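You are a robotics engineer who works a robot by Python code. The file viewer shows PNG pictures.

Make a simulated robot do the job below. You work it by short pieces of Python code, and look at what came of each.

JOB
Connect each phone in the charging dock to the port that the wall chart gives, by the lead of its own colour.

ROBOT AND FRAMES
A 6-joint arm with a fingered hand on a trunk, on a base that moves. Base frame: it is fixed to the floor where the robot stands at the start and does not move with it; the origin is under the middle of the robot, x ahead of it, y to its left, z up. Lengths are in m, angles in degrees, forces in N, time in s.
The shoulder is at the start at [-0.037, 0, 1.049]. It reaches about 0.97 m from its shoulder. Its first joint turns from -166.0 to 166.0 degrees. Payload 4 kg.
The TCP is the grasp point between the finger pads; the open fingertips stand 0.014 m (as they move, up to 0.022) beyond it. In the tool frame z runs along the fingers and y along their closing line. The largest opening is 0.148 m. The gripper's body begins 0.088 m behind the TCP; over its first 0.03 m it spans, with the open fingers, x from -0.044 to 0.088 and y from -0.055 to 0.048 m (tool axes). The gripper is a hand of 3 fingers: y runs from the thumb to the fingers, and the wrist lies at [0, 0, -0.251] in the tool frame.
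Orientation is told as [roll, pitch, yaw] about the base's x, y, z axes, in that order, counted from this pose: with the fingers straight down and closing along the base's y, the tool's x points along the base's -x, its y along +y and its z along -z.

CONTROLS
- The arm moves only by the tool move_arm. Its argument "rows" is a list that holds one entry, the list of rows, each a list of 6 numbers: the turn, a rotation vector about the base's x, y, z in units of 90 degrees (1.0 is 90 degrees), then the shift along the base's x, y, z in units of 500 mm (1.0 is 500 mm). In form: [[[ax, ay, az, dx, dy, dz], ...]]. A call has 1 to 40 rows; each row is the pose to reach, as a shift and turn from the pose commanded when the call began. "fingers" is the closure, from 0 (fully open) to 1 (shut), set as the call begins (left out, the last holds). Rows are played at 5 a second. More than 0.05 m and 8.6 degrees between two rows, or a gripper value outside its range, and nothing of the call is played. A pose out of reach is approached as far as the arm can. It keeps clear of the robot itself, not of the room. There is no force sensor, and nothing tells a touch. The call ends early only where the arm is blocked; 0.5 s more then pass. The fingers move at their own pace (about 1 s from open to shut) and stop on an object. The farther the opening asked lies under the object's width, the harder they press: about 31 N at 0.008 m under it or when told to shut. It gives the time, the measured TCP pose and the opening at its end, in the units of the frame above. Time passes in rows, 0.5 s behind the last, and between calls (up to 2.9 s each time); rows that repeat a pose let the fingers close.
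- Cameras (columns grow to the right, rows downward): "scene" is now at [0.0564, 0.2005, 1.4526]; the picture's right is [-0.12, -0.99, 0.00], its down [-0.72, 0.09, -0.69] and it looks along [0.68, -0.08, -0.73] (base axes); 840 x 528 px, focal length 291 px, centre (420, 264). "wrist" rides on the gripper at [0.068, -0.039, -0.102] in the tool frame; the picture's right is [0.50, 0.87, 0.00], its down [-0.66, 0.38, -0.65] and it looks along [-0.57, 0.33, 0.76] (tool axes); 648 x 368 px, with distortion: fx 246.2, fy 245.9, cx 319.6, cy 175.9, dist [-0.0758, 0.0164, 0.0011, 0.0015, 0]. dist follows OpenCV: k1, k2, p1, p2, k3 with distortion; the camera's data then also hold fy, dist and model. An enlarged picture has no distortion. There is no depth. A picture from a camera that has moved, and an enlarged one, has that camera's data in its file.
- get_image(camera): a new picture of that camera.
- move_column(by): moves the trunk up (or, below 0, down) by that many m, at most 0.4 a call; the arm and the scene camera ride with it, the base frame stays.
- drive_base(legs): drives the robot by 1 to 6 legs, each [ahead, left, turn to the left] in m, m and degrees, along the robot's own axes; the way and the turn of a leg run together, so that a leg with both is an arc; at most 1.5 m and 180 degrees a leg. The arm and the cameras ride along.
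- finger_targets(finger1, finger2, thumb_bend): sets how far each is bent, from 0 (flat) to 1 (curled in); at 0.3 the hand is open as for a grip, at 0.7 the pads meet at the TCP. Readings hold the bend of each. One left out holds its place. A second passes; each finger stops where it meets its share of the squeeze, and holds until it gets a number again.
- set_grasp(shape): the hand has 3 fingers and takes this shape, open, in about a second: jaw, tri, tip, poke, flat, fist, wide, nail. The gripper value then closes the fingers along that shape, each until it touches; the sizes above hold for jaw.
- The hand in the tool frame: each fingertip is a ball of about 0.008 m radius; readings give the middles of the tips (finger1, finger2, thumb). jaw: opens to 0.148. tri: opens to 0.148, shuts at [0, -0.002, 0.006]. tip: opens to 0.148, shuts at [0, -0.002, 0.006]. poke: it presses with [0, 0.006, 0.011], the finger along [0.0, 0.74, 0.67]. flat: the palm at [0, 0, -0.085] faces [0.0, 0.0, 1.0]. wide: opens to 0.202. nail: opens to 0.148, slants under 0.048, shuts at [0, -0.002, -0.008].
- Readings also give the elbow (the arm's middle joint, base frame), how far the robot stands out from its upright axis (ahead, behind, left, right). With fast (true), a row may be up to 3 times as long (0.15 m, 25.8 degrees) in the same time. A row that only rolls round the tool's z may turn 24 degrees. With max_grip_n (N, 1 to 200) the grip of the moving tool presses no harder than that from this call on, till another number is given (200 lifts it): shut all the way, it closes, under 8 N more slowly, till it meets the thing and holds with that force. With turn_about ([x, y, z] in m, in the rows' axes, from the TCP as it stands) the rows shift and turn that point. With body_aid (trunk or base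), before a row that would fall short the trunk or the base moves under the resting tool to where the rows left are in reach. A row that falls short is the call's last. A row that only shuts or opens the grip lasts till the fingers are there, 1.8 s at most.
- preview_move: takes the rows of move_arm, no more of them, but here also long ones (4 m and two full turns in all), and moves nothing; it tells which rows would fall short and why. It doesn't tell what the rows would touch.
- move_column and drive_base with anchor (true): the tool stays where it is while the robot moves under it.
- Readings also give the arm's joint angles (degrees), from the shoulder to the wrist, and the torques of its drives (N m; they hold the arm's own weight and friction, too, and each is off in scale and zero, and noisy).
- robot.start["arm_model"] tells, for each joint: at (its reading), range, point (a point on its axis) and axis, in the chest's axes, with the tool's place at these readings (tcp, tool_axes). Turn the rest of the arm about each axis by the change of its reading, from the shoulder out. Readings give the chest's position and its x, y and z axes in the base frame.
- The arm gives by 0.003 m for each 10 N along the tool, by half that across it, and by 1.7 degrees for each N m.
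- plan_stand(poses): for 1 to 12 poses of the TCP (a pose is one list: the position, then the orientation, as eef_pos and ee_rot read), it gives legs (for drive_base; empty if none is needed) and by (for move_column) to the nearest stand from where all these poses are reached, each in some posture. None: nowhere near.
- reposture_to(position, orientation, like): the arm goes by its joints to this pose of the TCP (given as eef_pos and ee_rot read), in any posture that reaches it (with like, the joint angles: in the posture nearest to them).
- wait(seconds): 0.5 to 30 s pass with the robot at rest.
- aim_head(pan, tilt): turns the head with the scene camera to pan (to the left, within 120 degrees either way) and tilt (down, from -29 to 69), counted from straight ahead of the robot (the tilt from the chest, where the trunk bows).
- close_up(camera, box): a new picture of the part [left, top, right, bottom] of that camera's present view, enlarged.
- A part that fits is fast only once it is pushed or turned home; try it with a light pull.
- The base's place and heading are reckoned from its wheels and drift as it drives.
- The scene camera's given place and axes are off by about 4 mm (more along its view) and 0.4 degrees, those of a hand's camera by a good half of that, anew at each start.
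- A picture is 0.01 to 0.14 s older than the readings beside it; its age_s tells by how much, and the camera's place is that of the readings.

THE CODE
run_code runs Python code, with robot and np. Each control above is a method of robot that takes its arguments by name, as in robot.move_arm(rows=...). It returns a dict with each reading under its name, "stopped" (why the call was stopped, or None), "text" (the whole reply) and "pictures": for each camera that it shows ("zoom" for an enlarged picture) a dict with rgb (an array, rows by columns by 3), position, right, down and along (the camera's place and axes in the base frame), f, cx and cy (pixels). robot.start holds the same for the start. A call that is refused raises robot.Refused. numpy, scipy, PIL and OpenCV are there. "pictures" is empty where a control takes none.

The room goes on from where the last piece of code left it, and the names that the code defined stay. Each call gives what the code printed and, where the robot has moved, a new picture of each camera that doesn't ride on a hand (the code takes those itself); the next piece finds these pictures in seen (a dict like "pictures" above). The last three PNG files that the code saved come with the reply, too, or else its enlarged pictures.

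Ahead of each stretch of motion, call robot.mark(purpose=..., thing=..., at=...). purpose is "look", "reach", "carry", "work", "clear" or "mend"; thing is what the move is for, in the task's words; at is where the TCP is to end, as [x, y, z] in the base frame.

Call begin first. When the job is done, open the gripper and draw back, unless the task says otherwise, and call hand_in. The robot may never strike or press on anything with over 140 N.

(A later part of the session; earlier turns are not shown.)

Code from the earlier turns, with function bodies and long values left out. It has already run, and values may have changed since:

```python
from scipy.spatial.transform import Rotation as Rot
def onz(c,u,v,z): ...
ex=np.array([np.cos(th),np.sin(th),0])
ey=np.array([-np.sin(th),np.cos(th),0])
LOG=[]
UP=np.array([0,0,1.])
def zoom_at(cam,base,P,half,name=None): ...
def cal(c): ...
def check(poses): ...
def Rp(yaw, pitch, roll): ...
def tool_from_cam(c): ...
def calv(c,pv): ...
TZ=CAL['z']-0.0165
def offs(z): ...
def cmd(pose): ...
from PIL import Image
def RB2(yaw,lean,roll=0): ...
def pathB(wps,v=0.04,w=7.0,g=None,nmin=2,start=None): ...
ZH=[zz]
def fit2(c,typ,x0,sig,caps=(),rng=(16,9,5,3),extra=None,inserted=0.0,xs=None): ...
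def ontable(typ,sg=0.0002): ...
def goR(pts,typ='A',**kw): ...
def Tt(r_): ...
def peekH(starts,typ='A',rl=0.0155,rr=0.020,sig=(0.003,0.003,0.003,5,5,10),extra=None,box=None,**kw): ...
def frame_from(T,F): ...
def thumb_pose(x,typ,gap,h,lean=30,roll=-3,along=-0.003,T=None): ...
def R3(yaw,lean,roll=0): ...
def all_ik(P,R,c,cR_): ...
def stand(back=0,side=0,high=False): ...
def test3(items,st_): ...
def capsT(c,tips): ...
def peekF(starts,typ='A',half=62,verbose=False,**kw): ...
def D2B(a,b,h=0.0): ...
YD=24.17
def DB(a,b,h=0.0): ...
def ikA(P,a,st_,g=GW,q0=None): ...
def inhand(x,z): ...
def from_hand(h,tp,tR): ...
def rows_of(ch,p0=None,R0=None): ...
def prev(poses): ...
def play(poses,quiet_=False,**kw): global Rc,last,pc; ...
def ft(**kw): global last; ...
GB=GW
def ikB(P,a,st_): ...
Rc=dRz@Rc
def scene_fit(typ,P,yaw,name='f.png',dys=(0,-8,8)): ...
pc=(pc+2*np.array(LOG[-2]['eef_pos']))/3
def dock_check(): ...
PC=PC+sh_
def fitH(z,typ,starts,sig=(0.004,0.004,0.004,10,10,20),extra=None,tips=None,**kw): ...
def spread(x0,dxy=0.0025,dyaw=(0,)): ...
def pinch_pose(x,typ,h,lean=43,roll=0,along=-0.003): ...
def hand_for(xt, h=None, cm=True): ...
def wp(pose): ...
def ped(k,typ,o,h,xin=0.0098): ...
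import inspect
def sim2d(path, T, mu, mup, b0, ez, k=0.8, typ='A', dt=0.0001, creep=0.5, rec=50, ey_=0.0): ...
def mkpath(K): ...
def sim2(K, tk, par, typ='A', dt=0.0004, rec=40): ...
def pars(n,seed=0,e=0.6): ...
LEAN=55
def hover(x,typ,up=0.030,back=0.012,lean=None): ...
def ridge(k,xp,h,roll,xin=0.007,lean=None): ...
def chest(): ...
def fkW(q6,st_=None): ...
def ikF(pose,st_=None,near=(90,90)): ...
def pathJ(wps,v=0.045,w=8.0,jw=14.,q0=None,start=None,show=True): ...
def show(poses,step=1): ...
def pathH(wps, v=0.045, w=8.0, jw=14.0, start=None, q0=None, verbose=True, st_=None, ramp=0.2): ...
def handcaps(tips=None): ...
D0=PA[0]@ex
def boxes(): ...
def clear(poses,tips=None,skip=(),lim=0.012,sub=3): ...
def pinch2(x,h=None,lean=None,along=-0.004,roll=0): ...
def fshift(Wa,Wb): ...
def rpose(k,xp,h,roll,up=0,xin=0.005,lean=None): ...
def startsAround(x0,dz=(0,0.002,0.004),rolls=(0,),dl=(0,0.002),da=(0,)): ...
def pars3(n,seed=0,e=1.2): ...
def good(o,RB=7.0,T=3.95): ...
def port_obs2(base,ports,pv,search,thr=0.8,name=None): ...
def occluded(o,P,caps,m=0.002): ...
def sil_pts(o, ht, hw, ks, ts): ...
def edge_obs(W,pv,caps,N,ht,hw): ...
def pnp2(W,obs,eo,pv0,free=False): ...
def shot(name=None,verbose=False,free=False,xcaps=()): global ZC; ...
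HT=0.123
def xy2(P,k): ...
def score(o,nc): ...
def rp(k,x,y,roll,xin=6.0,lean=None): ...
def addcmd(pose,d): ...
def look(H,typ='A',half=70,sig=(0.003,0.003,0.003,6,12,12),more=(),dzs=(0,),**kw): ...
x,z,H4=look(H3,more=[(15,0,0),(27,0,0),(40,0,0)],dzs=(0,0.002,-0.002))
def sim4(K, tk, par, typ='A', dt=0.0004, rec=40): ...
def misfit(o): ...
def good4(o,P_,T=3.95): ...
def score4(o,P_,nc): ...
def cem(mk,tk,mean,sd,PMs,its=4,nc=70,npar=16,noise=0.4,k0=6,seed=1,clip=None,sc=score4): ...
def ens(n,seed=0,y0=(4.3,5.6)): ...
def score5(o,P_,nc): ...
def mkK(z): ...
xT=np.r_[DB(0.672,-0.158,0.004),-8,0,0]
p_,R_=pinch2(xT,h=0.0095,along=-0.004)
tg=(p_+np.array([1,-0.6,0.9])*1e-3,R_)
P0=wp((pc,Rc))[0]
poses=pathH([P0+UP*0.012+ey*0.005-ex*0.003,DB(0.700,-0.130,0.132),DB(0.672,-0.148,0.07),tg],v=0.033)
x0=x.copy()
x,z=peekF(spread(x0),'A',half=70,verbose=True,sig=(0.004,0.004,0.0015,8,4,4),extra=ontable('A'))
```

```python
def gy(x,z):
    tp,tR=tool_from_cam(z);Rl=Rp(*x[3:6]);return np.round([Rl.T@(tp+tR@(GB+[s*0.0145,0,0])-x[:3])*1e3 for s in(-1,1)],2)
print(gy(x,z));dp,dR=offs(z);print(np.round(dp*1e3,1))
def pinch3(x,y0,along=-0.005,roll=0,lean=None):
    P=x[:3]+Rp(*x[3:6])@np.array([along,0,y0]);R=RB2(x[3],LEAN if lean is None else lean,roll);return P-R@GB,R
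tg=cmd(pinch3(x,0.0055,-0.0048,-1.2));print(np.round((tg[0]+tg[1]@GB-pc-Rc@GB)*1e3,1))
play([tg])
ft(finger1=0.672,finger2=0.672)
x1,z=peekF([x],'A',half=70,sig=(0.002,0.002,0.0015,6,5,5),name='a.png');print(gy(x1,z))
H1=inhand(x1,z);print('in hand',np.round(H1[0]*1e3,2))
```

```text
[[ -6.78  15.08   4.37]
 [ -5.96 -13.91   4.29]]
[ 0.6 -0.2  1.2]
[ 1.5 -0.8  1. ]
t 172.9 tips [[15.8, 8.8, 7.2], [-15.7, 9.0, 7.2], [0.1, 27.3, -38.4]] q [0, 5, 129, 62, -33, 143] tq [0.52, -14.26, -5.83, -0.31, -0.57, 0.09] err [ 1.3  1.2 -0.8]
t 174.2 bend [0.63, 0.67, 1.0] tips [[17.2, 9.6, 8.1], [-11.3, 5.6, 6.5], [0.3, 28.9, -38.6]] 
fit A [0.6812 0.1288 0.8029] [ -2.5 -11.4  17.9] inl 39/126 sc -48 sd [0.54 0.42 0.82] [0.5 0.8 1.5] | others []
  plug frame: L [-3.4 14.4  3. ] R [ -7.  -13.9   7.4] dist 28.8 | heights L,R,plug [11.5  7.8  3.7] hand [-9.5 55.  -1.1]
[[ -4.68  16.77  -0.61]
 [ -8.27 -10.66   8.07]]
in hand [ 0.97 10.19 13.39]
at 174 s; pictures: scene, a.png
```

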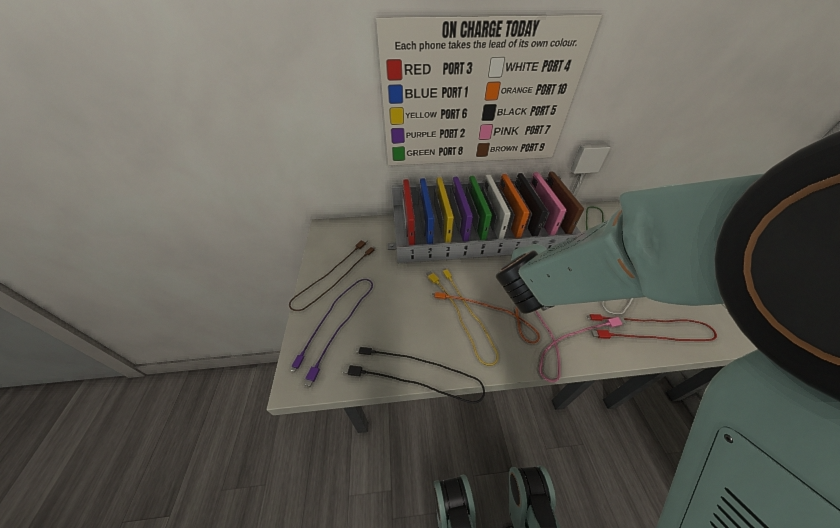

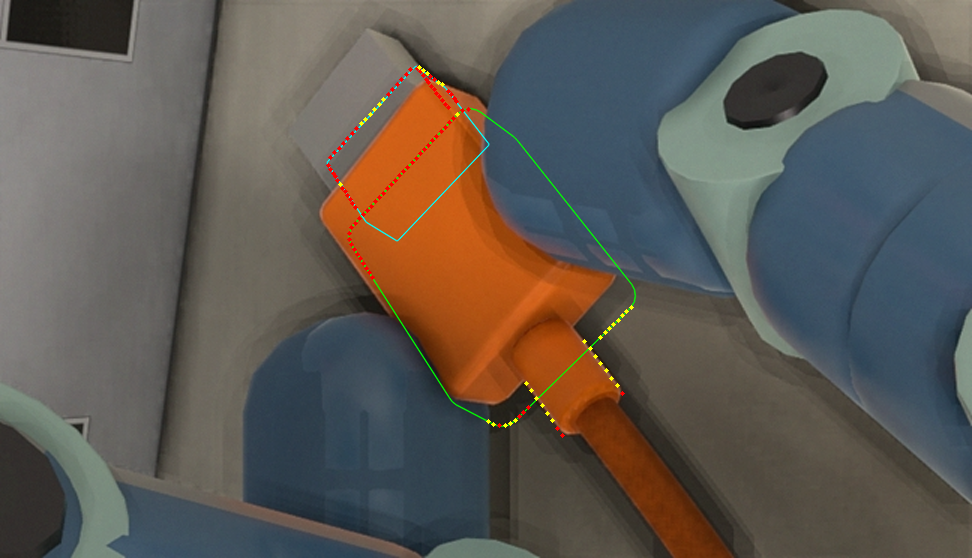

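```python
x0=x.copy();x0[5]=14;x0[2]+=0.002
x1=fitH(z,'A',startsAround(x0,(0,0.002),(0,8),(0,-0.002),(0.001,0.003)),sig=(0.003,0.003,0.003,6,6,12));print(gy(x1,z))
H1=inhand(x1,z);print('in hand',np.round(H1[0]*1e3,2))
print(LOG[-1]['joint torques'],last['text'][:900])
```

```text
fit A [0.6834 0.1282 0.8042] [-6.3 -2.3  9.3] inl 126/133 sc 91 sd [0.22 0.16 0.3 ] [0.3 0.4 0.5] | others [(91, 9), (91, 9), (91, 9)]
  plug frame: L [-5.3 13.8  4.1] R [ -7.7 -14.9   5. ] dist 28.8 | heights L,R,plug [11.5  7.8  5. ] hand [-9.5 55.  -1.1]
[[ -7.22  16.65   1.21]
 [ -8.89 -11.84   6.33]]
in hand [ 1.24  7.83 14.59]
[1.1, -15.08, -0.2, -5.46, -0.15, -0.51, 0.05] t: 174.2
eef_pos: [0.6783, 0.1315, 0.8204]
ee_rot: [-54.8, 1.2, 80.5]
opening: 0.038
shape: fingers
bend: [0.63, 0.67, 1.0]
fingertips: [[0.0172, 0.0096, 0.0081], [-0.0113, 0.0056, 0.0065], [0.0003, 0.0289, -0.0386]]
joint angles: [-0.5, 5.3, 0.0, 128.7, 62.0, -32.7, 143.1]
joint torques: [1.1, -15.08, -0.2, -5.46, -0.15, -0.51, 0.05]
elbow: [0.2802, 0.0741, 1.2371]
trunk travel left (down, up): [-0.05, 0.267]
robot x, y, heading: [0.1574, 0.0183, 24.6]
stands out: [0.541, 0.314, 0.344, 0.26]
chest position: [0.1095, -0.0052, 0.9016]
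chest axes: [[0.8825, 0.4067, -0.2361], [-0.4185, 0.9082, 0.0], [0.2144, 0.0988, 0.9717]]
head pan, tilt: [-6.8, 46.6]
at 174 s; pictures: f.png
```

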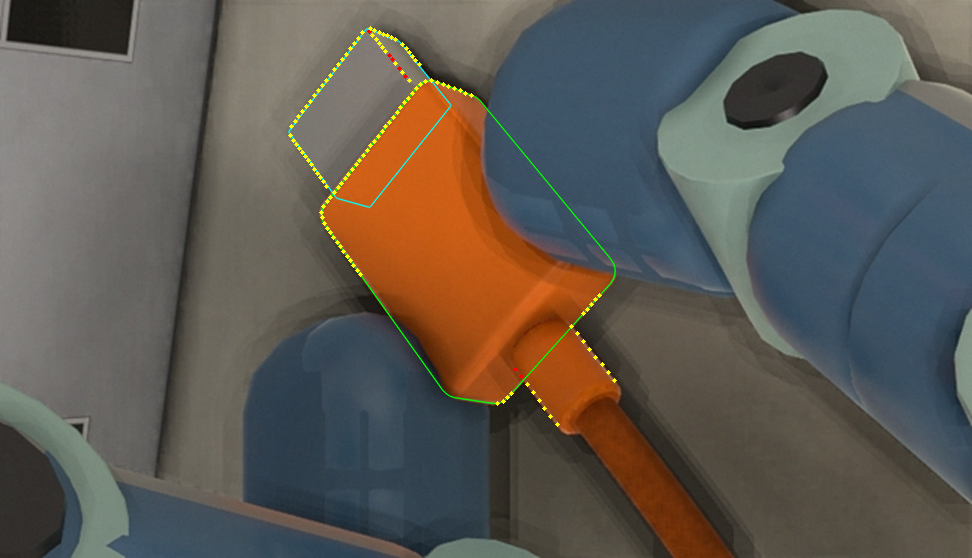

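```python
robot.mark(purpose='carry',thing='orange lead, dock plug',at=rp(7,4,14,25)[0].tolist())
w_=wp((pc,Rc));poses=pathB([(w_[0]+UP*0.02,w_[1])],v=0.012)
play(poses)
x,z,H2=look(H1,more=[(-8,0,0),(0,-10,0)],dzs=(0,));print(gy(x,z))
```

```text
t 175.4 tips [[15.5, 10.3, 8.3], [-11.3, 5.6, 6.5], [0.3, 28.9, -38.6]] q [0, 3, 128, 67, -31, 137] tq [0.76, -13.95, -6.05, -0.24, -0.48, 0.01] err [ 1.6 -0.2  0.8]
pnp ['A4', 'A5', 'A8', 'A9', 'C7', 'C8', 'C9'] edges 0 rms [0.05 0.  ] pv [1.8 1.  0. ] [ 0.09  0.13 -0.03] 
fit A [0.684  0.1279 0.8243] [-7.4 -3.  12.2] inl 126/130 sc 106 sd [0.24 0.15 0.3 ] [0.2 0.3 0.5] | others [(106, 12), (-7, 12)]
  plug frame: L [-5.7 13.5  4.2] R [ -7.7 -13.6   5.5] dist 27.3 | heights L,R,plug [32.4 28.  25.1] hand [-9.5 55.  -1.1]
  in hand [ 0.7   8.4  14.99] dock xyz [ 676.4 -163.3   25.1]
[[ -7.64  16.17   1.08]
 [ -8.75 -12.04   7.69]]
at 175 s; pictures: scene, f.png, w.png
```

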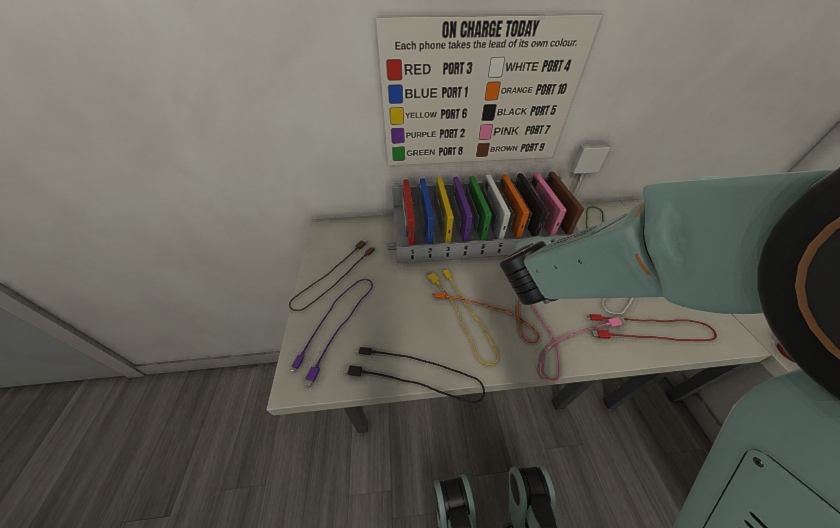

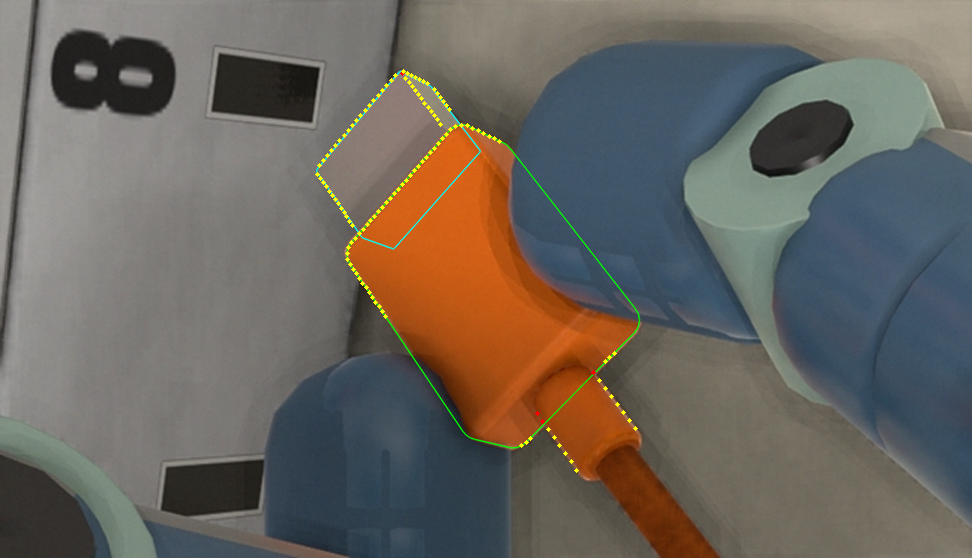

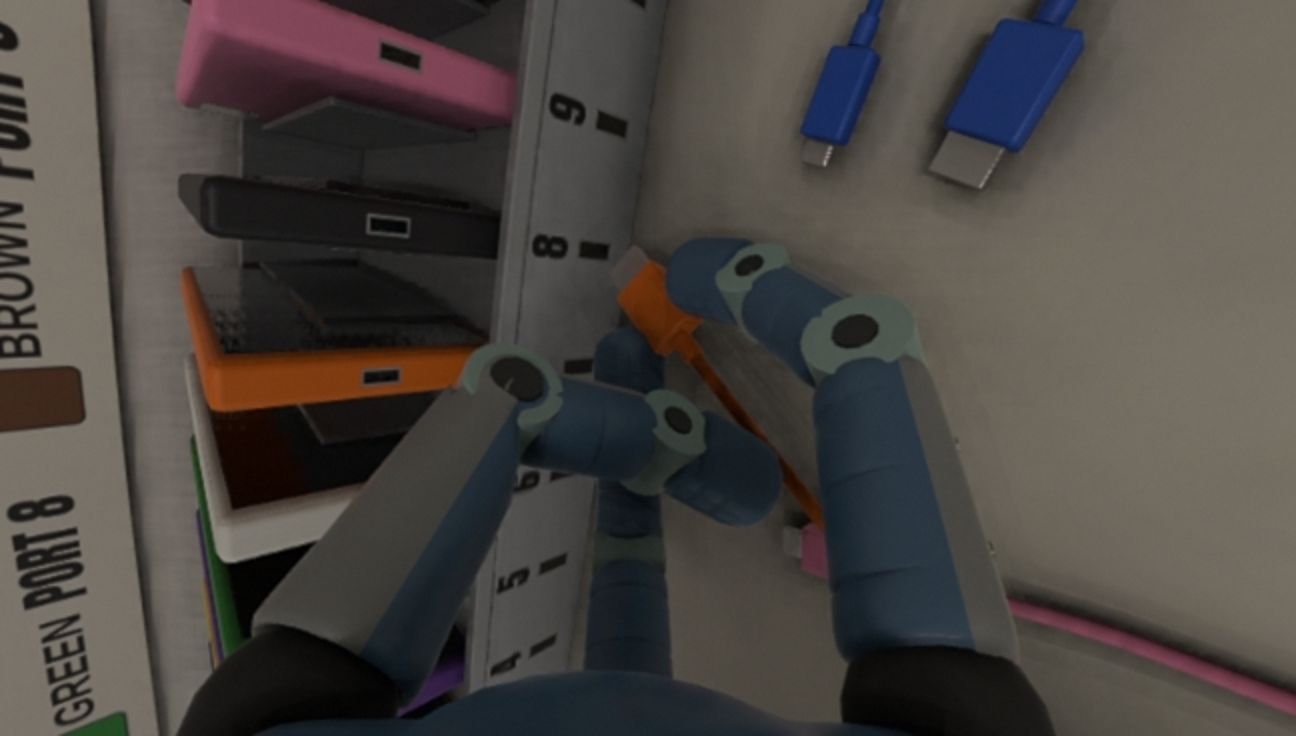

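```python
def virt(H,along,y0,droll):
    # pinch centre and roll offset of the real pinch line, from the plug's pose in the hand
    g=H[0]+H[1]@np.array([along,0,y0]);Rl=RB2(0,LEAN,0)@H[1];y,p,r_=Rot.from_matrix(Rl).as_euler('ZYX',degrees=True);return g,r_-droll,y,-p
gV,rV,yV,pV=virt(H2,-0.0065,0.0049,3);print(np.round(gV*1e3,1),rV,yV,pV)
def rpv(k,x,y,roll,xin=6.5,off=(0,0)):
    P=ex*(D0+0.0065+xin/1e3)+ey*(PC[k-1]@ey+0.0062-(x+off[0])/1e3)+UP*(TZ+HT+(y+off[1])/1e3);R=RB2(YD-yV*0.5,LEAN,-roll-rV);return P-R@gV,R
tgR=rpv(7,3.3,16,22,off=(1.5,1.5));P=wp(tgR)[0];P0=wp((pc,Rc))[0]
poses=pathH([P0+UP*0.03-ex*0.001,DB(0.678,-0.143,0.112),P+UP*0.007-ex*0.024,tgR],v=0.033);show(poses);clear(poses,skip=('table',))
seq=[rpv(7,*a,off=(1.6,-0.6)) for a in((5.4,7.3,27),(5.5,2.8,31),(4,2.4,45),(2.3,2.2,62))];clear(seq,sub=1);check([tgR]+seq)
play(poses)
x,z,H3=look(H2,more=[(-8,0,0),(0,-10,0)]);print(gy(x,z))
tp,tR=tool_from_cam(z);print('plug',xy2(x[:3],7),'pinch',xy2(tp+tR@gV,7),'cmd',xy2(pc+Rc@gV,7),'tips',[xy2(tp+tR@np.array(t),7) for t in last['fingertips'][:2]])
```

```text
[2.1 7.8 7. ] 10.292515317038841 2.198843539109175 -2.922362819289154
rows 7 way [[-1, 3, 128, 67, -32, 137], [0, -3, 118, 69, -21, 86]] J2min -8 J3max 128
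[ 670 -158   41] [-32  55  -3] | [ 670 -158   68] [-27  56  -8] | [ 674 -150   94] [-21  57 -13] | [ 680 -141  118] [-15  58 -18] | [ 696 -132  143] [-10  59 -24] | [ 719 -129  144] [ -4  56 -30] | [ 729 -130  139] [ -1  55 -32] | 
clearance {'ph7': (np.float64(6.0), 'F2tip', 6), 'ph6': (np.float64(4.0), 'F2m', 6)}
clearance {'ph6': (np.float64(4.6), 'F2m', 0), 'ph7': (np.float64(-6.4), 'F2tip', 3)}
rows 5 end [-10.   8. 123.  56. -59.  74.] min|J5| 21 max step [ 4.  5.  1.  5. 15.  7.] ikerr 0.0
t 177.2 tips [[15.5, 10.3, 8.3], [-11.3, 5.6, 6.5], [0.0, 27.6, -38.6]] q [0, -3, 118, 68, -21, 87] tq [0.81, -13.89, -7.45, -0.25, -0.44, 0.05] err [ 1.5 -0.5 -1.1]
pnp ['C9', 'C10'] edges 85 rms [0.02 0.22] pv [0.5 1.4 0.5] [ 0.18  0.11 -0.09] 
fit A [0.727  0.1803 0.9338] [ 23.9   0.7 -15.9] inl 130/135 sc 116 sd [0.16 0.08 0.31] [0.1 0.4 0.5] | others [(116, -16), (116, -16)]
  plug frame: L [-5.6 13.6  3.3] R [ -7.  -13.5   6.1] dist 27.3 | heights L,R,plug [134.  144.1 134.6] hand [ 23.2  55.1 -32. ]
  in hand [ 0.86  7.95 14.67] dock xyz [ 737.1 -133.1  134.6]
[[ -7.85  16.1    0.27]
 [ -7.96 -11.77   8.3 ]]
plug [ 6.18 11.62 13.07] pinch [ 4.69 16.1   6.89] cmd [ 4.8 17.5  6.5] tips [array([17.57, 20.83,  6.3 ]), array([-7.72, 10.77,  7.94])]
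at 177 s; pictures: scene, f.png, w.png
```

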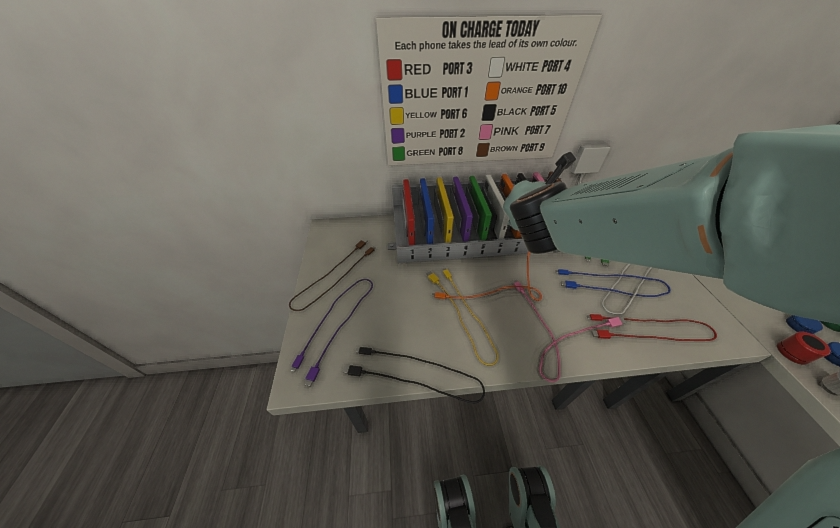

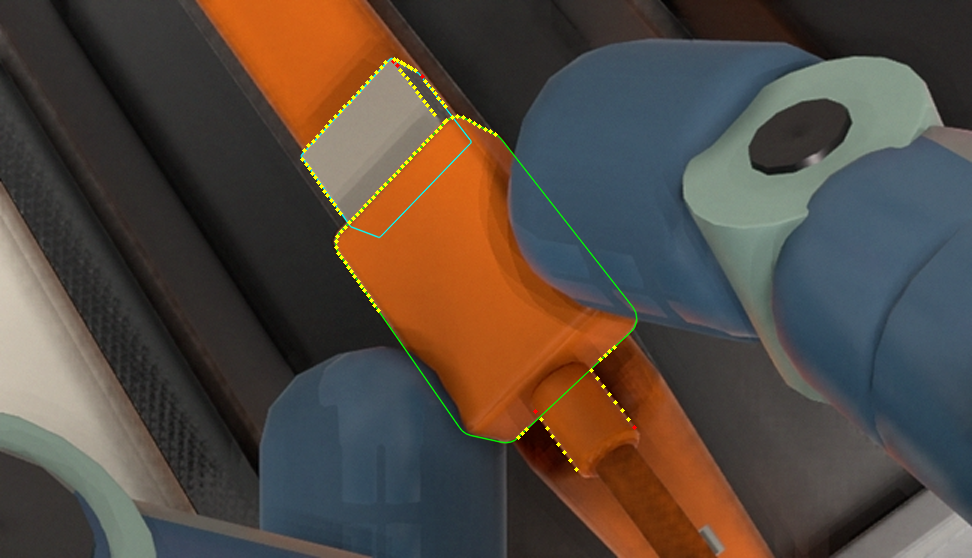

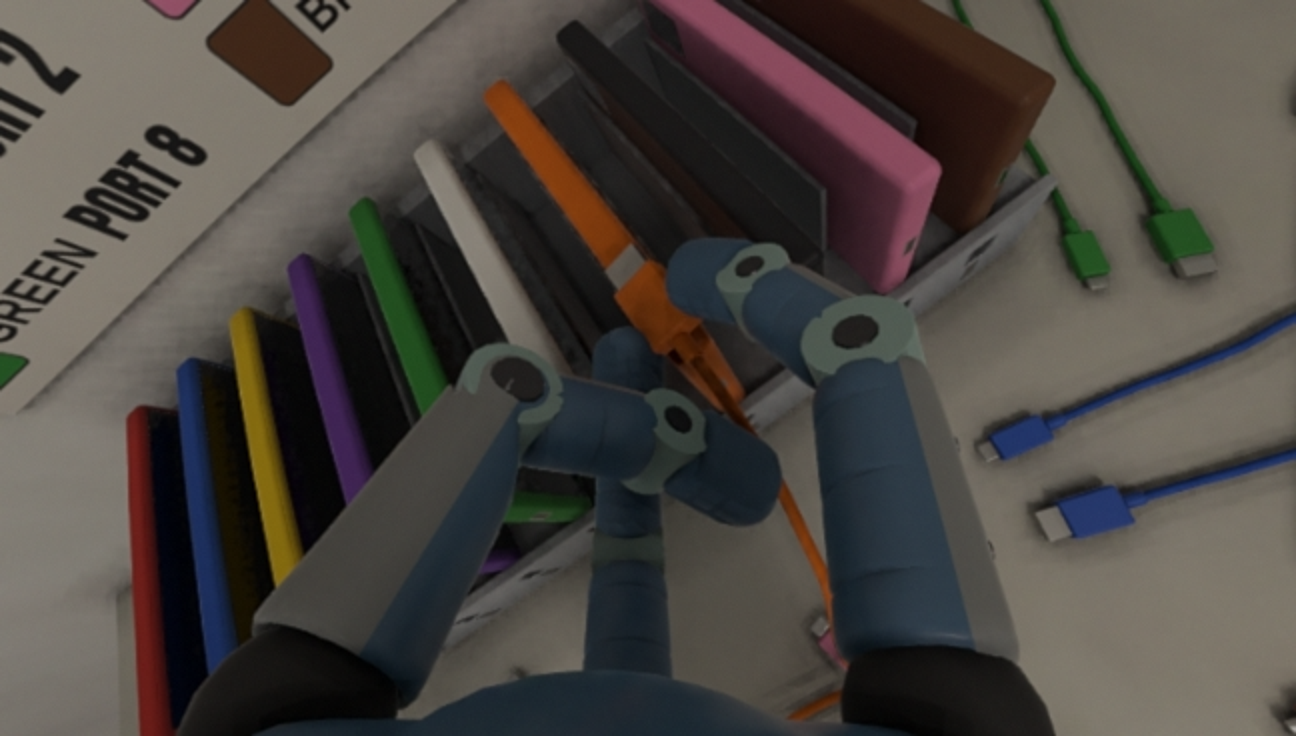

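```python
robot.mark(purpose='work',thing='orange lead, dock plug (stand it upright)',at=rpv(7,2.3,2.2,62)[0].tolist())
poses=[rpv(7,*a,off=(1.0,-0.5)) for a in((4.0,13.5,23),(4.9,9.5,25),(5.5,5.8,28),(5.5,3.2,32),(5.0,2.6,38),(4.2,2.4,44),(4.0,2.4,46))]
play(poses)
x,z,H4=look(H3,more=[(15,0,0),(27,0,0),(38,0,0)],dzs=(0,0.002,0.004))
def rep(x,z,k=7):
    tp,tR=tool_from_cam(z);print('plug',xy2(x[:3],k),'pinch',xy2(tp+tR@gV,k),'cmd',xy2(pc+Rc@gV,k),'tips',[xy2(tp+tR@np.array(t),k) for t in last['fingertips'][:2]])
rep(x,z)
```

```text
t 179.2 tips [[16.3, 8.9, 8.5], [-14.6, 5.8, 7.0], [-0.5, 27.8, -38.5]] q [-7, 3, 122, 60, -44, 80] tq [1.46, -12.08, -4.85, 0.13, -0.36, 0.15] err [0.9 1.6 0.2]
pnp ['C3', 'C10'] edges 88 rms [0.04 0.71] pv [-1.   1.6  1.2] [-0.11 -0.08  0.05] 
fit A [0.7225 0.1854 0.926 ] [21.4 -8.   1.8] inl 71/172 sc -17 sd [0.26 0.07 0.43] [0.3 0.7 1.2] | others [(-21, -17), (-22, -4), (-34, -40)]
  plug frame: L [ -2.    7.8 -15.5] R [ -5.2 -11.5   8.6] dist 31.1 | heights L,R,plug [111.9 135.7 126.8] hand [ 23.5  54.7 -56.1]
  in hand [2.43 2.53 8.89] dock xyz [ 735.  -126.7  126.8]
plug [-0.28  3.75 11.02] pinch [2.1  1.67 6.4 ] cmd [5.  1.9 6.5] tips [array([11.53, 12.5 ,  6.87]), array([ -8.5 , -11.27,   7.68])]
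at 179 s; pictures: scene, f.png, w.png
```

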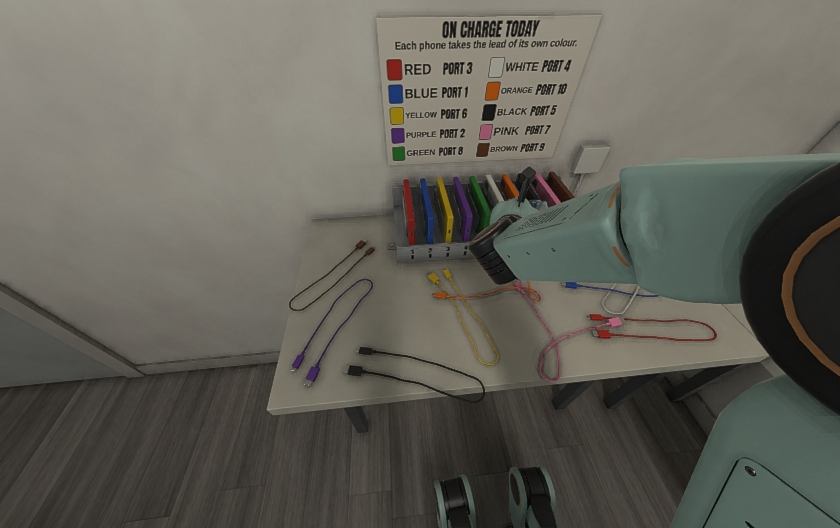

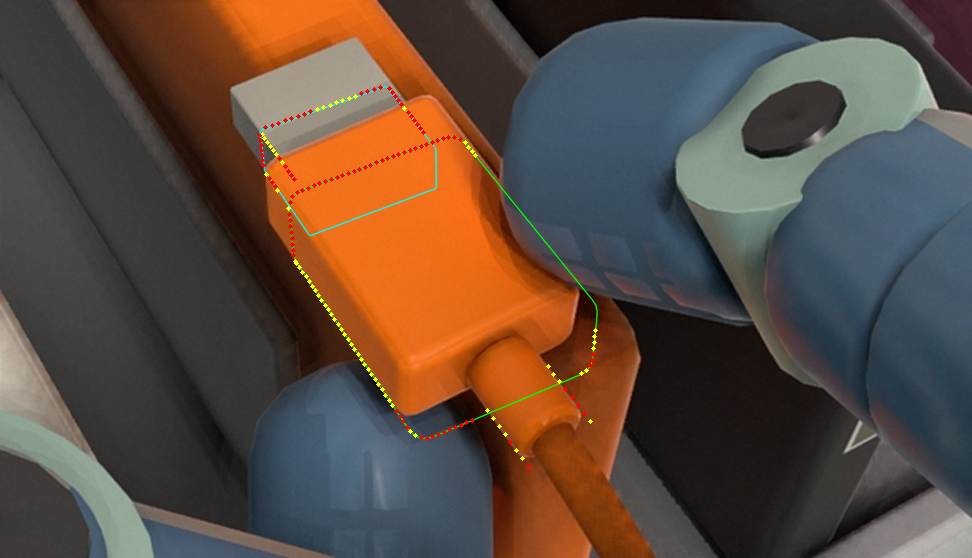

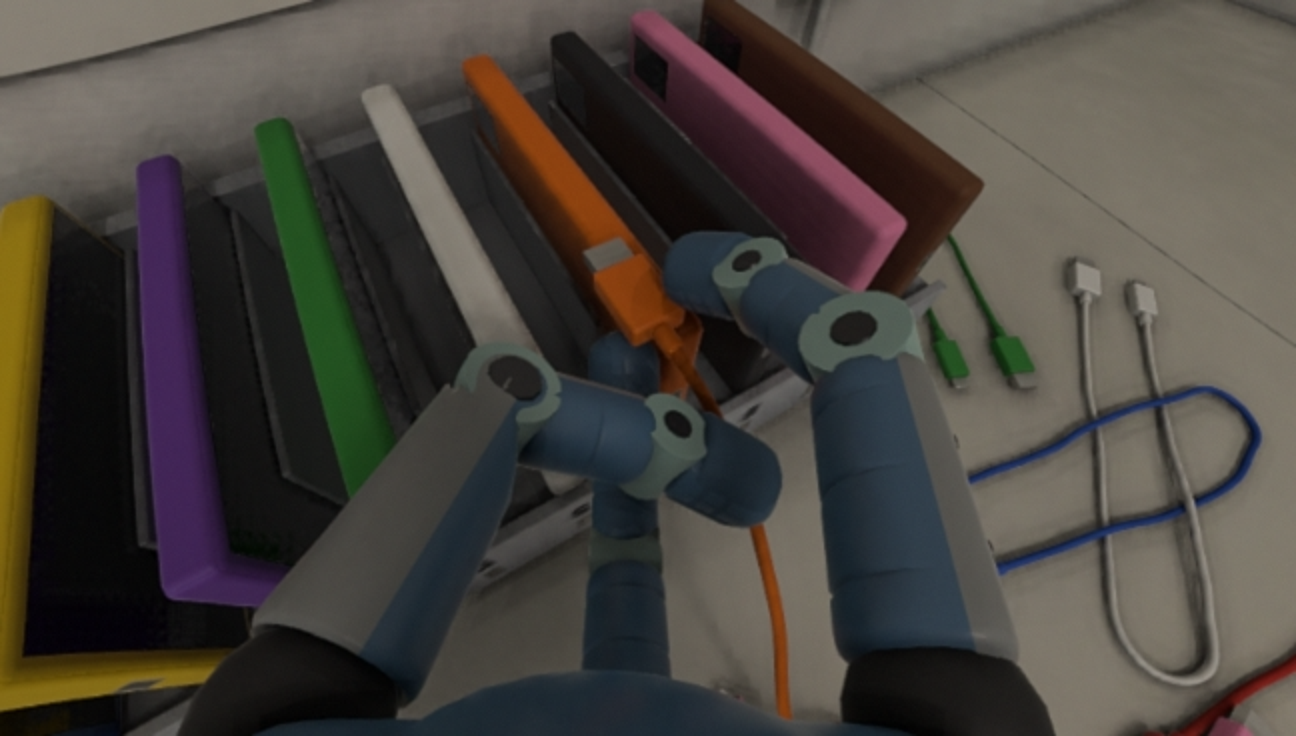

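```python
def fitR(z,typ,x0,sd,sig=(0.004,0.004,0.004,8,12,20),n=40,first=(),thr=0.86,name='f.png',**kw):
    caps=capsT(z,last['fingertips']);g=np.random.default_rng(0);best=None;st=[np.array(x0,float)]+[np.array(f) for f in first]
    for i in range(n):
        s=st[i] if i<len(st) else np.array(x0)+g.normal(size=6)*np.array(sd)
        try: r=fit2(z,typ,x0,sig,caps,xs=s,**kw)
        except Exception: continue
        if best is None or r['sc']>best['sc']: best=r
        if best['inl']>thr*best['n'] and best['n']>40: break
    kw2=dict(kw);kw2['rng']=(4,3);return fitH(z,typ,[best['x']],sig=sig,x0=np.array(x0,float),name=name,**kw2)
def look(H,typ='A',half=70,sd=(0.002,0.002,0.002,3,6,10),x0=None,**kw):
    W,pv=shot(verbose=True);Wc=calv(W,pv);tp,tR=tool_from_cam(Wc)
    if x0 is None: x0=from_hand(H,tp,tR)
    z=calv(zoom_at('wrist',Wc,x0[:3],half),pv);ZH.append(z);x=fitR(z,typ,x0,sd,**kw);Image.fromarray(W['rgb']).resize((1296,736),Image.BICUBIC).save('w.png')
    h=inhand(x,z);print('  in hand',np.round(h[0]*1e3,2),'dock xyz',np.round([x[:3]@ex*1e3,x[:3]@ey*1e3,(x[2]-TZ)*1e3],1))
    return x,z,h
x=fitR(z,'A',np.r_[DB(0.738,-0.1275,HT+0.0045),YD,0,0],(0.002,0.002,0.0015,3,2,4));H4=inhand(x,z);rep(x,z)
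```

```text
fit A [0.7251 0.1867 0.9265] [24.   0.1  0.5] inl 164/182 sc 140 sd [0.18 0.02 0.25] [0.1 0.3 0.5] | others []
  plug frame: L [ -6.7   8.2 -15.4] R [ -7.5 -11.7   8.5] dist 31.1 | heights L,R,plug [111.9 135.7 127.3] hand [ 23.5  54.7 -56.1]
plug [-0.43  4.27 13.97] pinch [2.1  1.67 6.4 ] cmd [5.  1.9 6.5] tips [array([11.53, 12.5 ,  6.87]), array([ -8.5 , -11.27,   7.68])]
at 179 s; pictures: f.png
```

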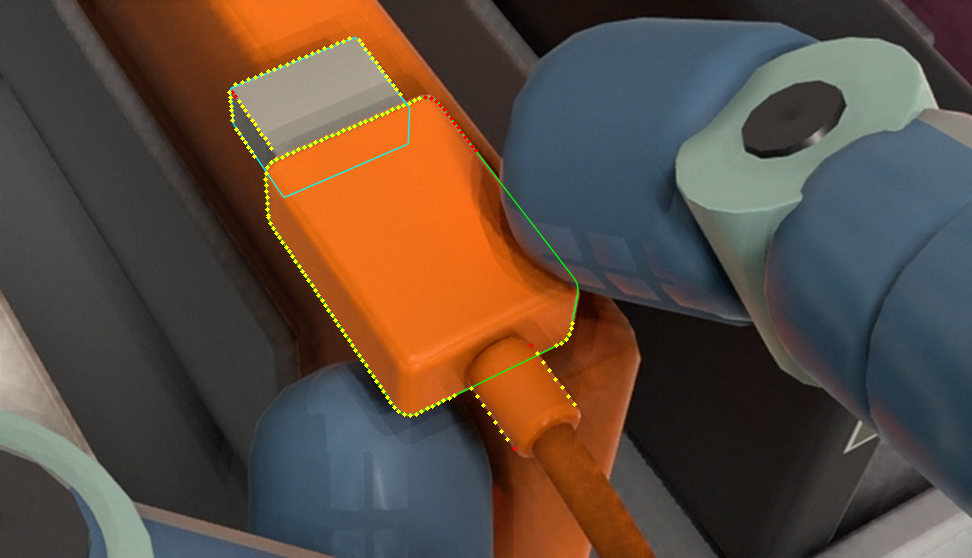

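```python
src=inspect.getsource(sim4).replace('def sim4','def sim5').replace('tg=c+sg*u*(d0/2-pre)','tg=c+sg*u*(d0/2-pre)+1j*u*0.47*(26.3-d0)/2')
exec(src)
K1=[[4.7,14,22,26.3],[5.0,7,27,26.3],[4.3,2.8,36,26.3],[2.1,1.67,53,26.3],[2.1,1.67,53,26.3]];tk1=np.array([0,0.25,0.5,0.8,0.9])
g_=np.random.default_rng(0);LO2=np.array([0.45,0.3,4.6,-1.8,-2.5,0.5,0.5,0,0,0.3,0.4,6.6,3.0,7.9]);HI2=np.array([0.9,1.0,6.4,0.3,1.0,1.3,1.3,0.25,3.3,0.8,2.0,7.4,4.5,8.8])
X=g_.uniform(LO2,HI2,(2000,14));AX=[];AE=[]
for it in range(3):
    o=sim5(np.repeat(np.array([K1],float),len(X),0),tk1,X);q=o[-1];e=np.nan_to_num((((q[:,[1,2,3,4,5,6,7]]-[-0.43,4.27,0,-8.2,-15.4,11.7,8.5])/[0.7,0.6,2,0.8,1.2,0.7,0.7])**2).sum(1),nan=1e4)
    AX.append(X);AE.append(e);XX=np.vstack(AX);EE_=np.concatenate(AE);i=np.argsort(EE_)[:80];print(it,np.round(EE_[i[[0,20,79]]],1));X=np.clip(XX[g_.choice(i,1500)]+g_.normal(size=(1500,14))*XX[i].std(0)*0.5,LO2,HI2)
PM2=XX[i];print(np.round(PM2.mean(0),2));print(np.round(PM2.std(0),2));print(np.round(q[np.argsort(e)[:4]],1))
tk=np.r_[tk1,0.9+np.array([0.3,0.35,0.65,0.95,1.25,1.3])]
def mkK(z):
    x1,y1,r1,xr,rr,xr2=z
    return K1+[[x1,y1,r1,26.3],[x1,y1,r1,26.3],[x1,y1,r1,17],[x1+xr,y1+8,r1+rr,17],[x1+xr2,y1+17,r1+rr,17],[x1+xr2,y1+18,r1+rr,17]]
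C=[(2.1,1.67,53,0,0,0),(2.1,1.67,53,-4,0,-6),(0,1.67,53,-4,0,-6),(-1,1.2,63,-3,0,-5),(-2,1.0,70,-3,0,-5),(-3,0.5,75,-3,0,-5),(-1,0,65,-4,0,-5),(2.1,0,53,-4,0,-6),(2.1,1.67,53,-6,15,-8),(2.1,3,45,-3,0,-5)]
P_=np.tile(PM2[:60],(len(C),1));o=sim5(np.repeat(np.array([mkK(c) for c in C],float),60,0),tk,P_);g=good4(o,P_).reshape(len(C),-1);q=o[-1].reshape(len(C),60,-1);lo=(np.nan_to_num(o[3:,:,9])<0.25).mean(0).reshape(len(C),-1)
for c,a,b,l in zip(C,g,q,lo):
    h=b[:,8]>0.2;print(c,'good',a.sum(),'fell',(~h).sum(),'L,R x',np.round(b[h][:,[4,6]].mean(0),1),np.round(b[h][:,[4,6]].std(0),1),'loose',round(l.mean(),2))
```

```text
0 [10.1 14.3 17.7]
1 [ 9.1 10.6 11.6]
2 [8.2 9.1 9.6]
[ 0.74  0.45  4.67 -1.07 -1.06  1.04  1.06  0.17  0.11  0.5   1.08  6.76  3.87  8.16]
[0.12 0.06 0.06 0.27 0.53 0.26 0.17 0.07 0.12 0.11 0.4  0.15 0.44 0.23]
[[  0.9   0.1   4.8   0.6  -7.8 -13.1  11.2   9.6   0.    2.1   1.9   1.6  53. ]
 [  0.9   0.1   5.1   0.1  -7.7 -13.5  11.    9.5   0.    2.8   2.7   2.1  53. ]
 [  0.9   0.1   4.7   1.2  -7.5 -13.   11.1   9.3   0.    3.    2.8   2.   53. ]
 [  0.9   0.1   4.6   0.6  -7.6 -13.1  11.2   9.6   0.    2.    1.8   1.5  53. ]]
(2.1, 1.67, 53, 0, 0, 0) good 60 fell 0 L,R x [2.7 7.8] [1.  0.3] loose 0.0
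(2.1, 1.67, 53, -4, 0, -6) good 60 fell 0 L,R x [3.3 7.7] [1.  0.3] loose 0.0
(0, 1.67, 53, -4, 0, -6) good 60 fell 0 L,R x [4.1 7.6] [1.  0.3] loose 0.0
(-1, 1.2, 63, -3, 0, -5) good 60 fell 0 L,R x [4.1 7.4] [0.8 0.3] loose 0.0
(-2, 1.0, 70, -3, 0, -5) good 60 fell 0 L,R x [3.8 7.3] [0.7 0.3] loose 0.0
(-3, 0.5, 75, -3, 0, -5) good 60 fell 0 L,R x [3.2 6.9] [0.7 0.8] loose 0.01
(-1, 0, 65, -4, 0, -5) good 60 fell 0 L,R x [4.2 7.4] [0.8 0.3] loose 0.0
(2.1, 0, 53, -4, 0, -6) good 60 fell 0 L,R x [3.6 7.8] [1.1 0.3] loose 0.0
(2.1, 1.67, 53, -6, 15, -8) good 60 fell 0 L,R x [3.3 7.6] [1.  0.3] loose 0.0
(2.1, 3, 45, -3, 0, -5) good 60 fell 0 L,R x [3.3 7.7] [1.2 0.3] loose 0.0
at 179 s; pictures: none, as the robot has not moved
```

```python
ft(finger1=0.70,finger2=0.70)
x,z,H5=look(H4,sd=(0.002,0.002,0.002,3,5,20));rep(x,z)
```

```text
t 180.3 bend [0.62, 0.66, 1.0] tips [[17.3, 7.6, 8.4], [-12.6, 4.3, 6.8], [-0.6, 27.8, -38.0]] 
pnp ['C3', 'C10'] edges 88 rms [0.04 0.7 ] pv [-1.   1.7  1.2] [-0.15 -0.05  0.03] 
fit A [0.7253 0.1866 0.9265] [24.1  0.   0.7] inl 164/180 sc 142 sd [0.18 0.02 0.24] [0.1 0.3 0.5] | others []
  plug frame: L [ -6.5   8.6 -13.7] R [ -7.4 -10.9   9.3] dist 30.1 | heights L,R,plug [113.7 136.5 127.3] hand [ 23.5  54.6 -56.1]
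  in hand [ 3.5   0.12 11.48] dock xyz [ 738.1 -126.6  127.3]
plug [-0.29  4.32 14.09] pinch [1.83 1.09 5.96] cmd [5.  1.9 6.5] tips [array([10.91, 13.36,  7.11]), array([-8.78, -9.43,  7.95])]
at 180 s; pictures: scene, f.png, w.png
```

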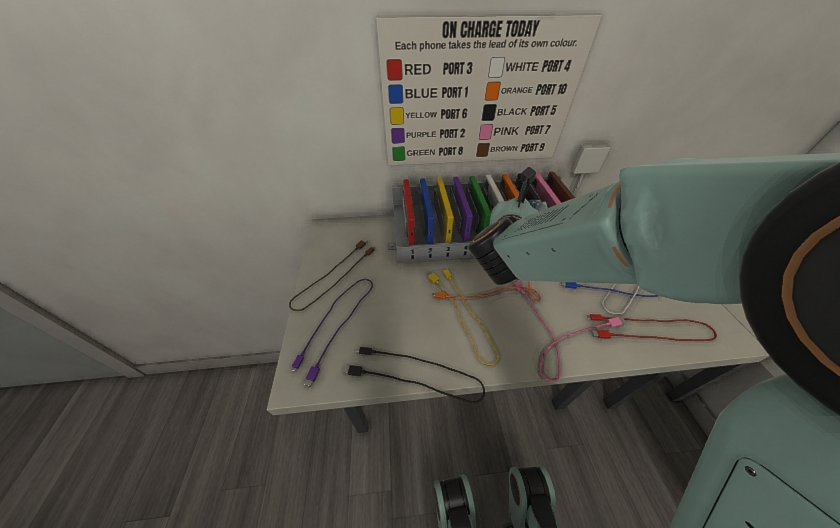

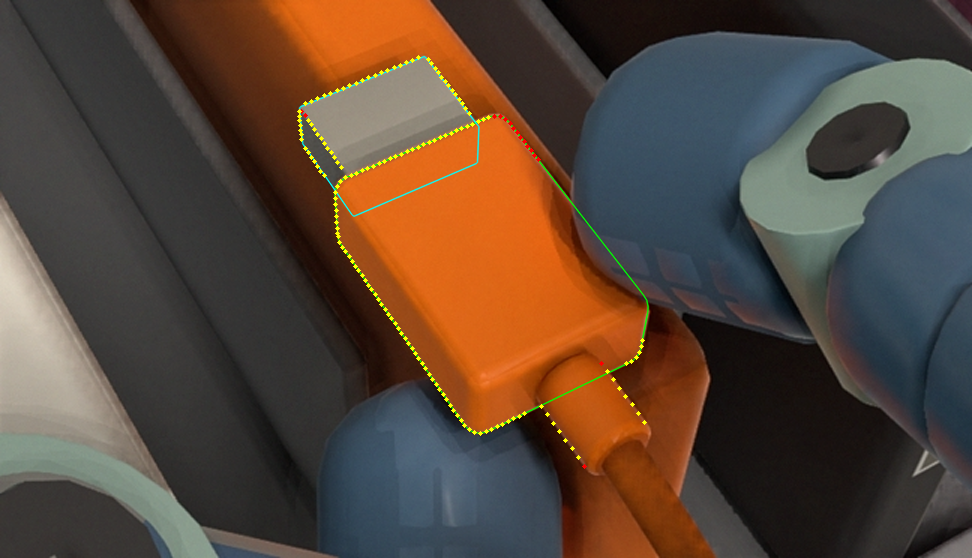

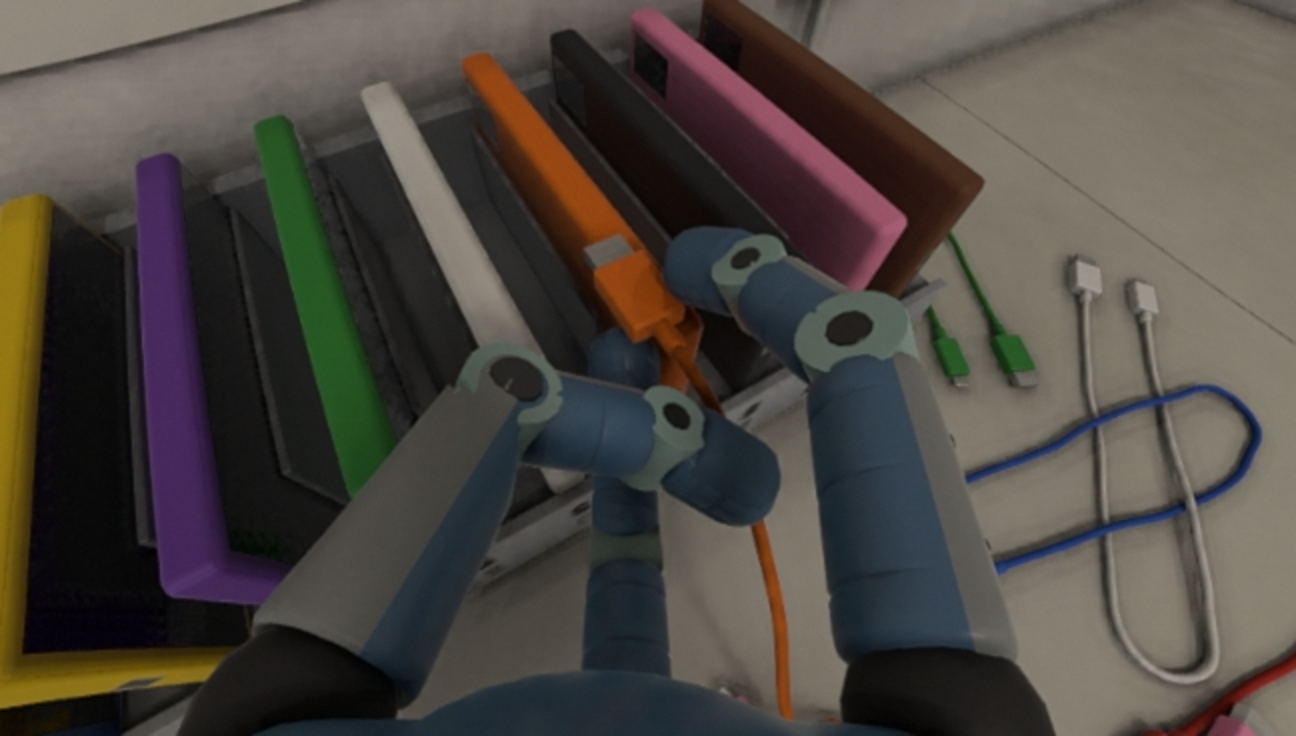

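```python
poses=[rpv(7,*a) for a in((4.2,3.5,46),(3.2,5.8,46),(2.4,8.3,46),(1.8,11,46),(1.5,14,45),(1.5,16,44))];clear(poses)
play(poses)
tpn,tRn=pc,Rc
x0=np.r_[pc+Rc@np.array([0.001,0.002,0.011]),YD,0,32]
x,z,H6=look(H5,x0=x0,sd=(0.003,0.003,0.003,6,8,15));rep(x,z)
```

```text
clearance {'ph6': (np.float64(4.3), 'F2m', 5), 'ph7': (np.float64(-4.2), 'F2tip', 0)}
t 182.0 tips [[14.9, 9.5, 9.2], [-10.8, 8.0, 8.3], [-0.3, 28.3, -38.7]] q [-7, 1, 121, 63, -42, 78] tq [1.97, -15.21, -7.34, -0.31, -0.91, 0.03] err [ 0.7  0.  -1.5]
pnp ['C10'] edges 97 rms [0.01 0.64] pv [-0.   2.7  0.9] [-0.16 -0.02 -0.05] 
fit A [0.7161 0.1907 0.9592] [24.6  2.  65.9] inl 95/181 sc 6 sd [0.51 0.06 0.53] [0.8 2.1 0.2] | others []
  plug frame: L [ -1.6 -30.4 -13.3] R [ -1.4 -19.    9.7] dist 25.8 | heights L,R,plug [126.7 146.6 160. ] hand [ 23.3  54.9 -54.3]
  in hand [16.07 -8.31 -3.08] dock xyz [ 731.4 -119.1  160. ]
plug [-7.8  36.96  7.39] pinch [-0.59 14.53  6.26] cmd [ 1.5 16.   6.5] tips [array([ 9.08, 23.39,  6.93]), array([-7.32,  3.53,  7.31])]
at 182 s; pictures: scene, f.png, w.png
```

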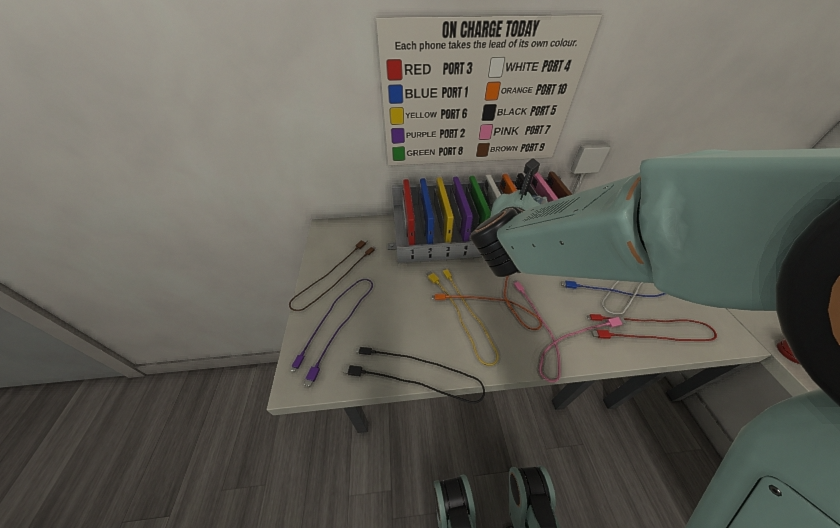

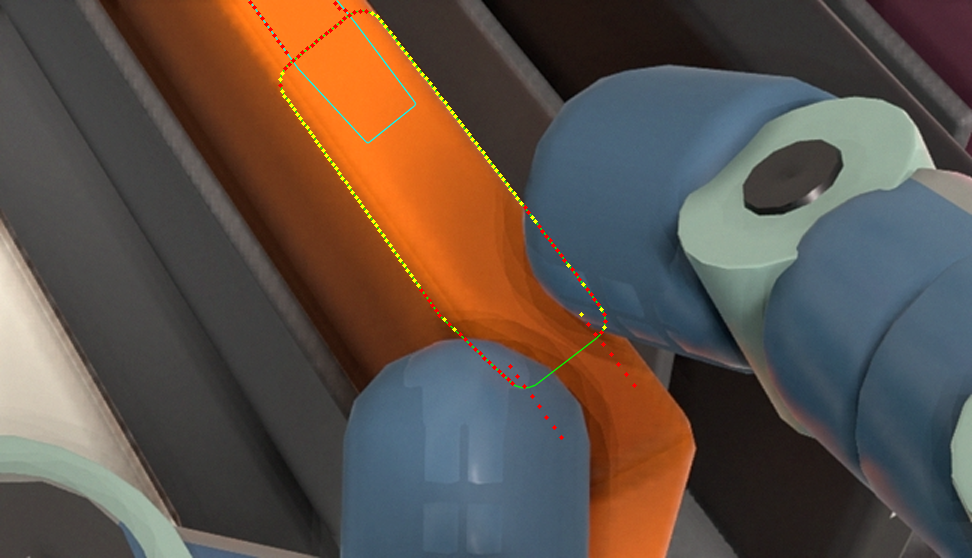

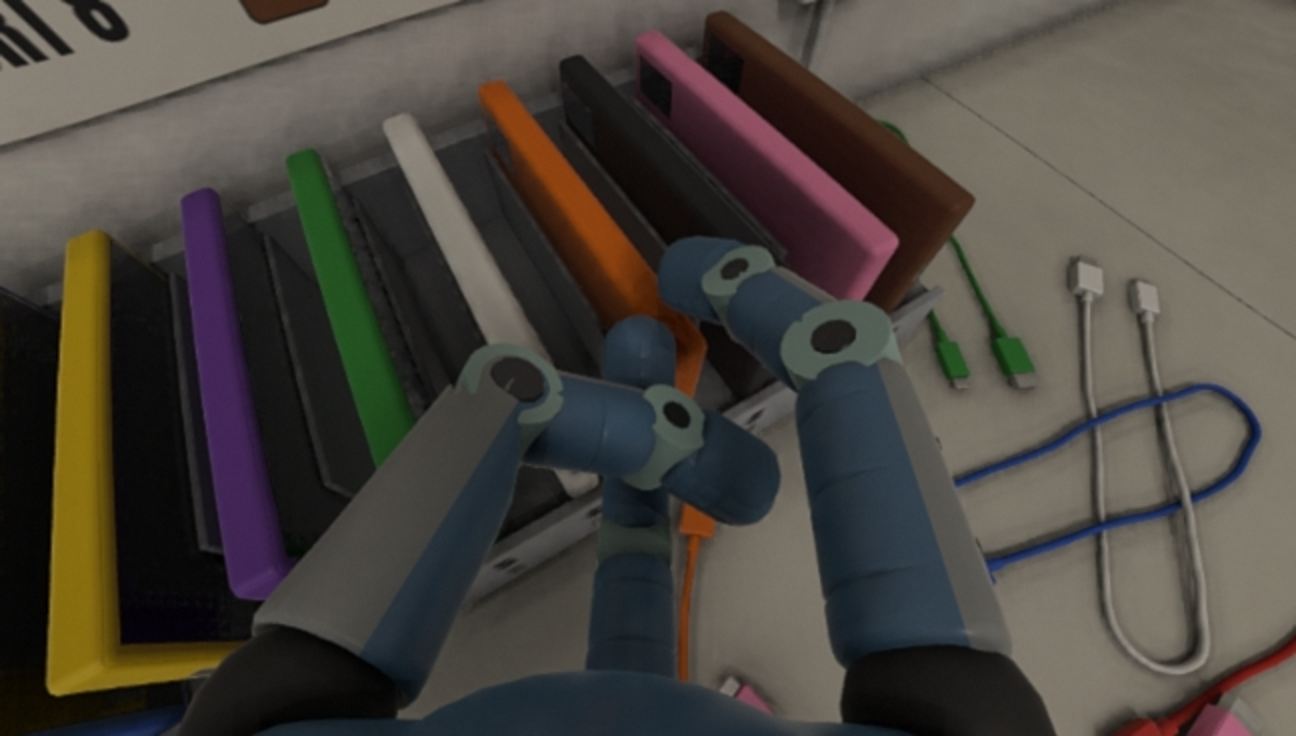

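```python
print(last['bend'],last['opening'],last['fingertips'])
S=robot.get_image(camera='scene')['pictures']['scene'];Sc=cal(S)
z=zoom_at('scene',Sc,DB(0.62,-0.10,0.0),110);zs=cal(z)
Image.fromarray(np.clip(z['rgb']*1.3,0,255).astype(np.uint8)).resize((1260,792),Image.BICUBIC).save('z.png')
W,pv=shot();Wc=calv(W,pv);P=onz(Wc,349,255,TZ+0.004);print(P@ex,P@ey)
zw=calv(zoom_at('wrist',Wc,P,60),pv);Image.fromarray(np.clip(zw['rgb']*1.6,0,255).astype(np.uint8)).resize((972,552),Image.BICUBIC).save('a.png')
```

```text
[0.64, 0.66, 1.0] 0.0396 [[0.0149, 0.0095, 0.0092], [-0.0108, 0.008, 0.0083], [-0.0003, 0.0283, -0.0387]]
0.6999338883786921 -0.13456329179638618
at 182 s; pictures: z.png, a.png
```

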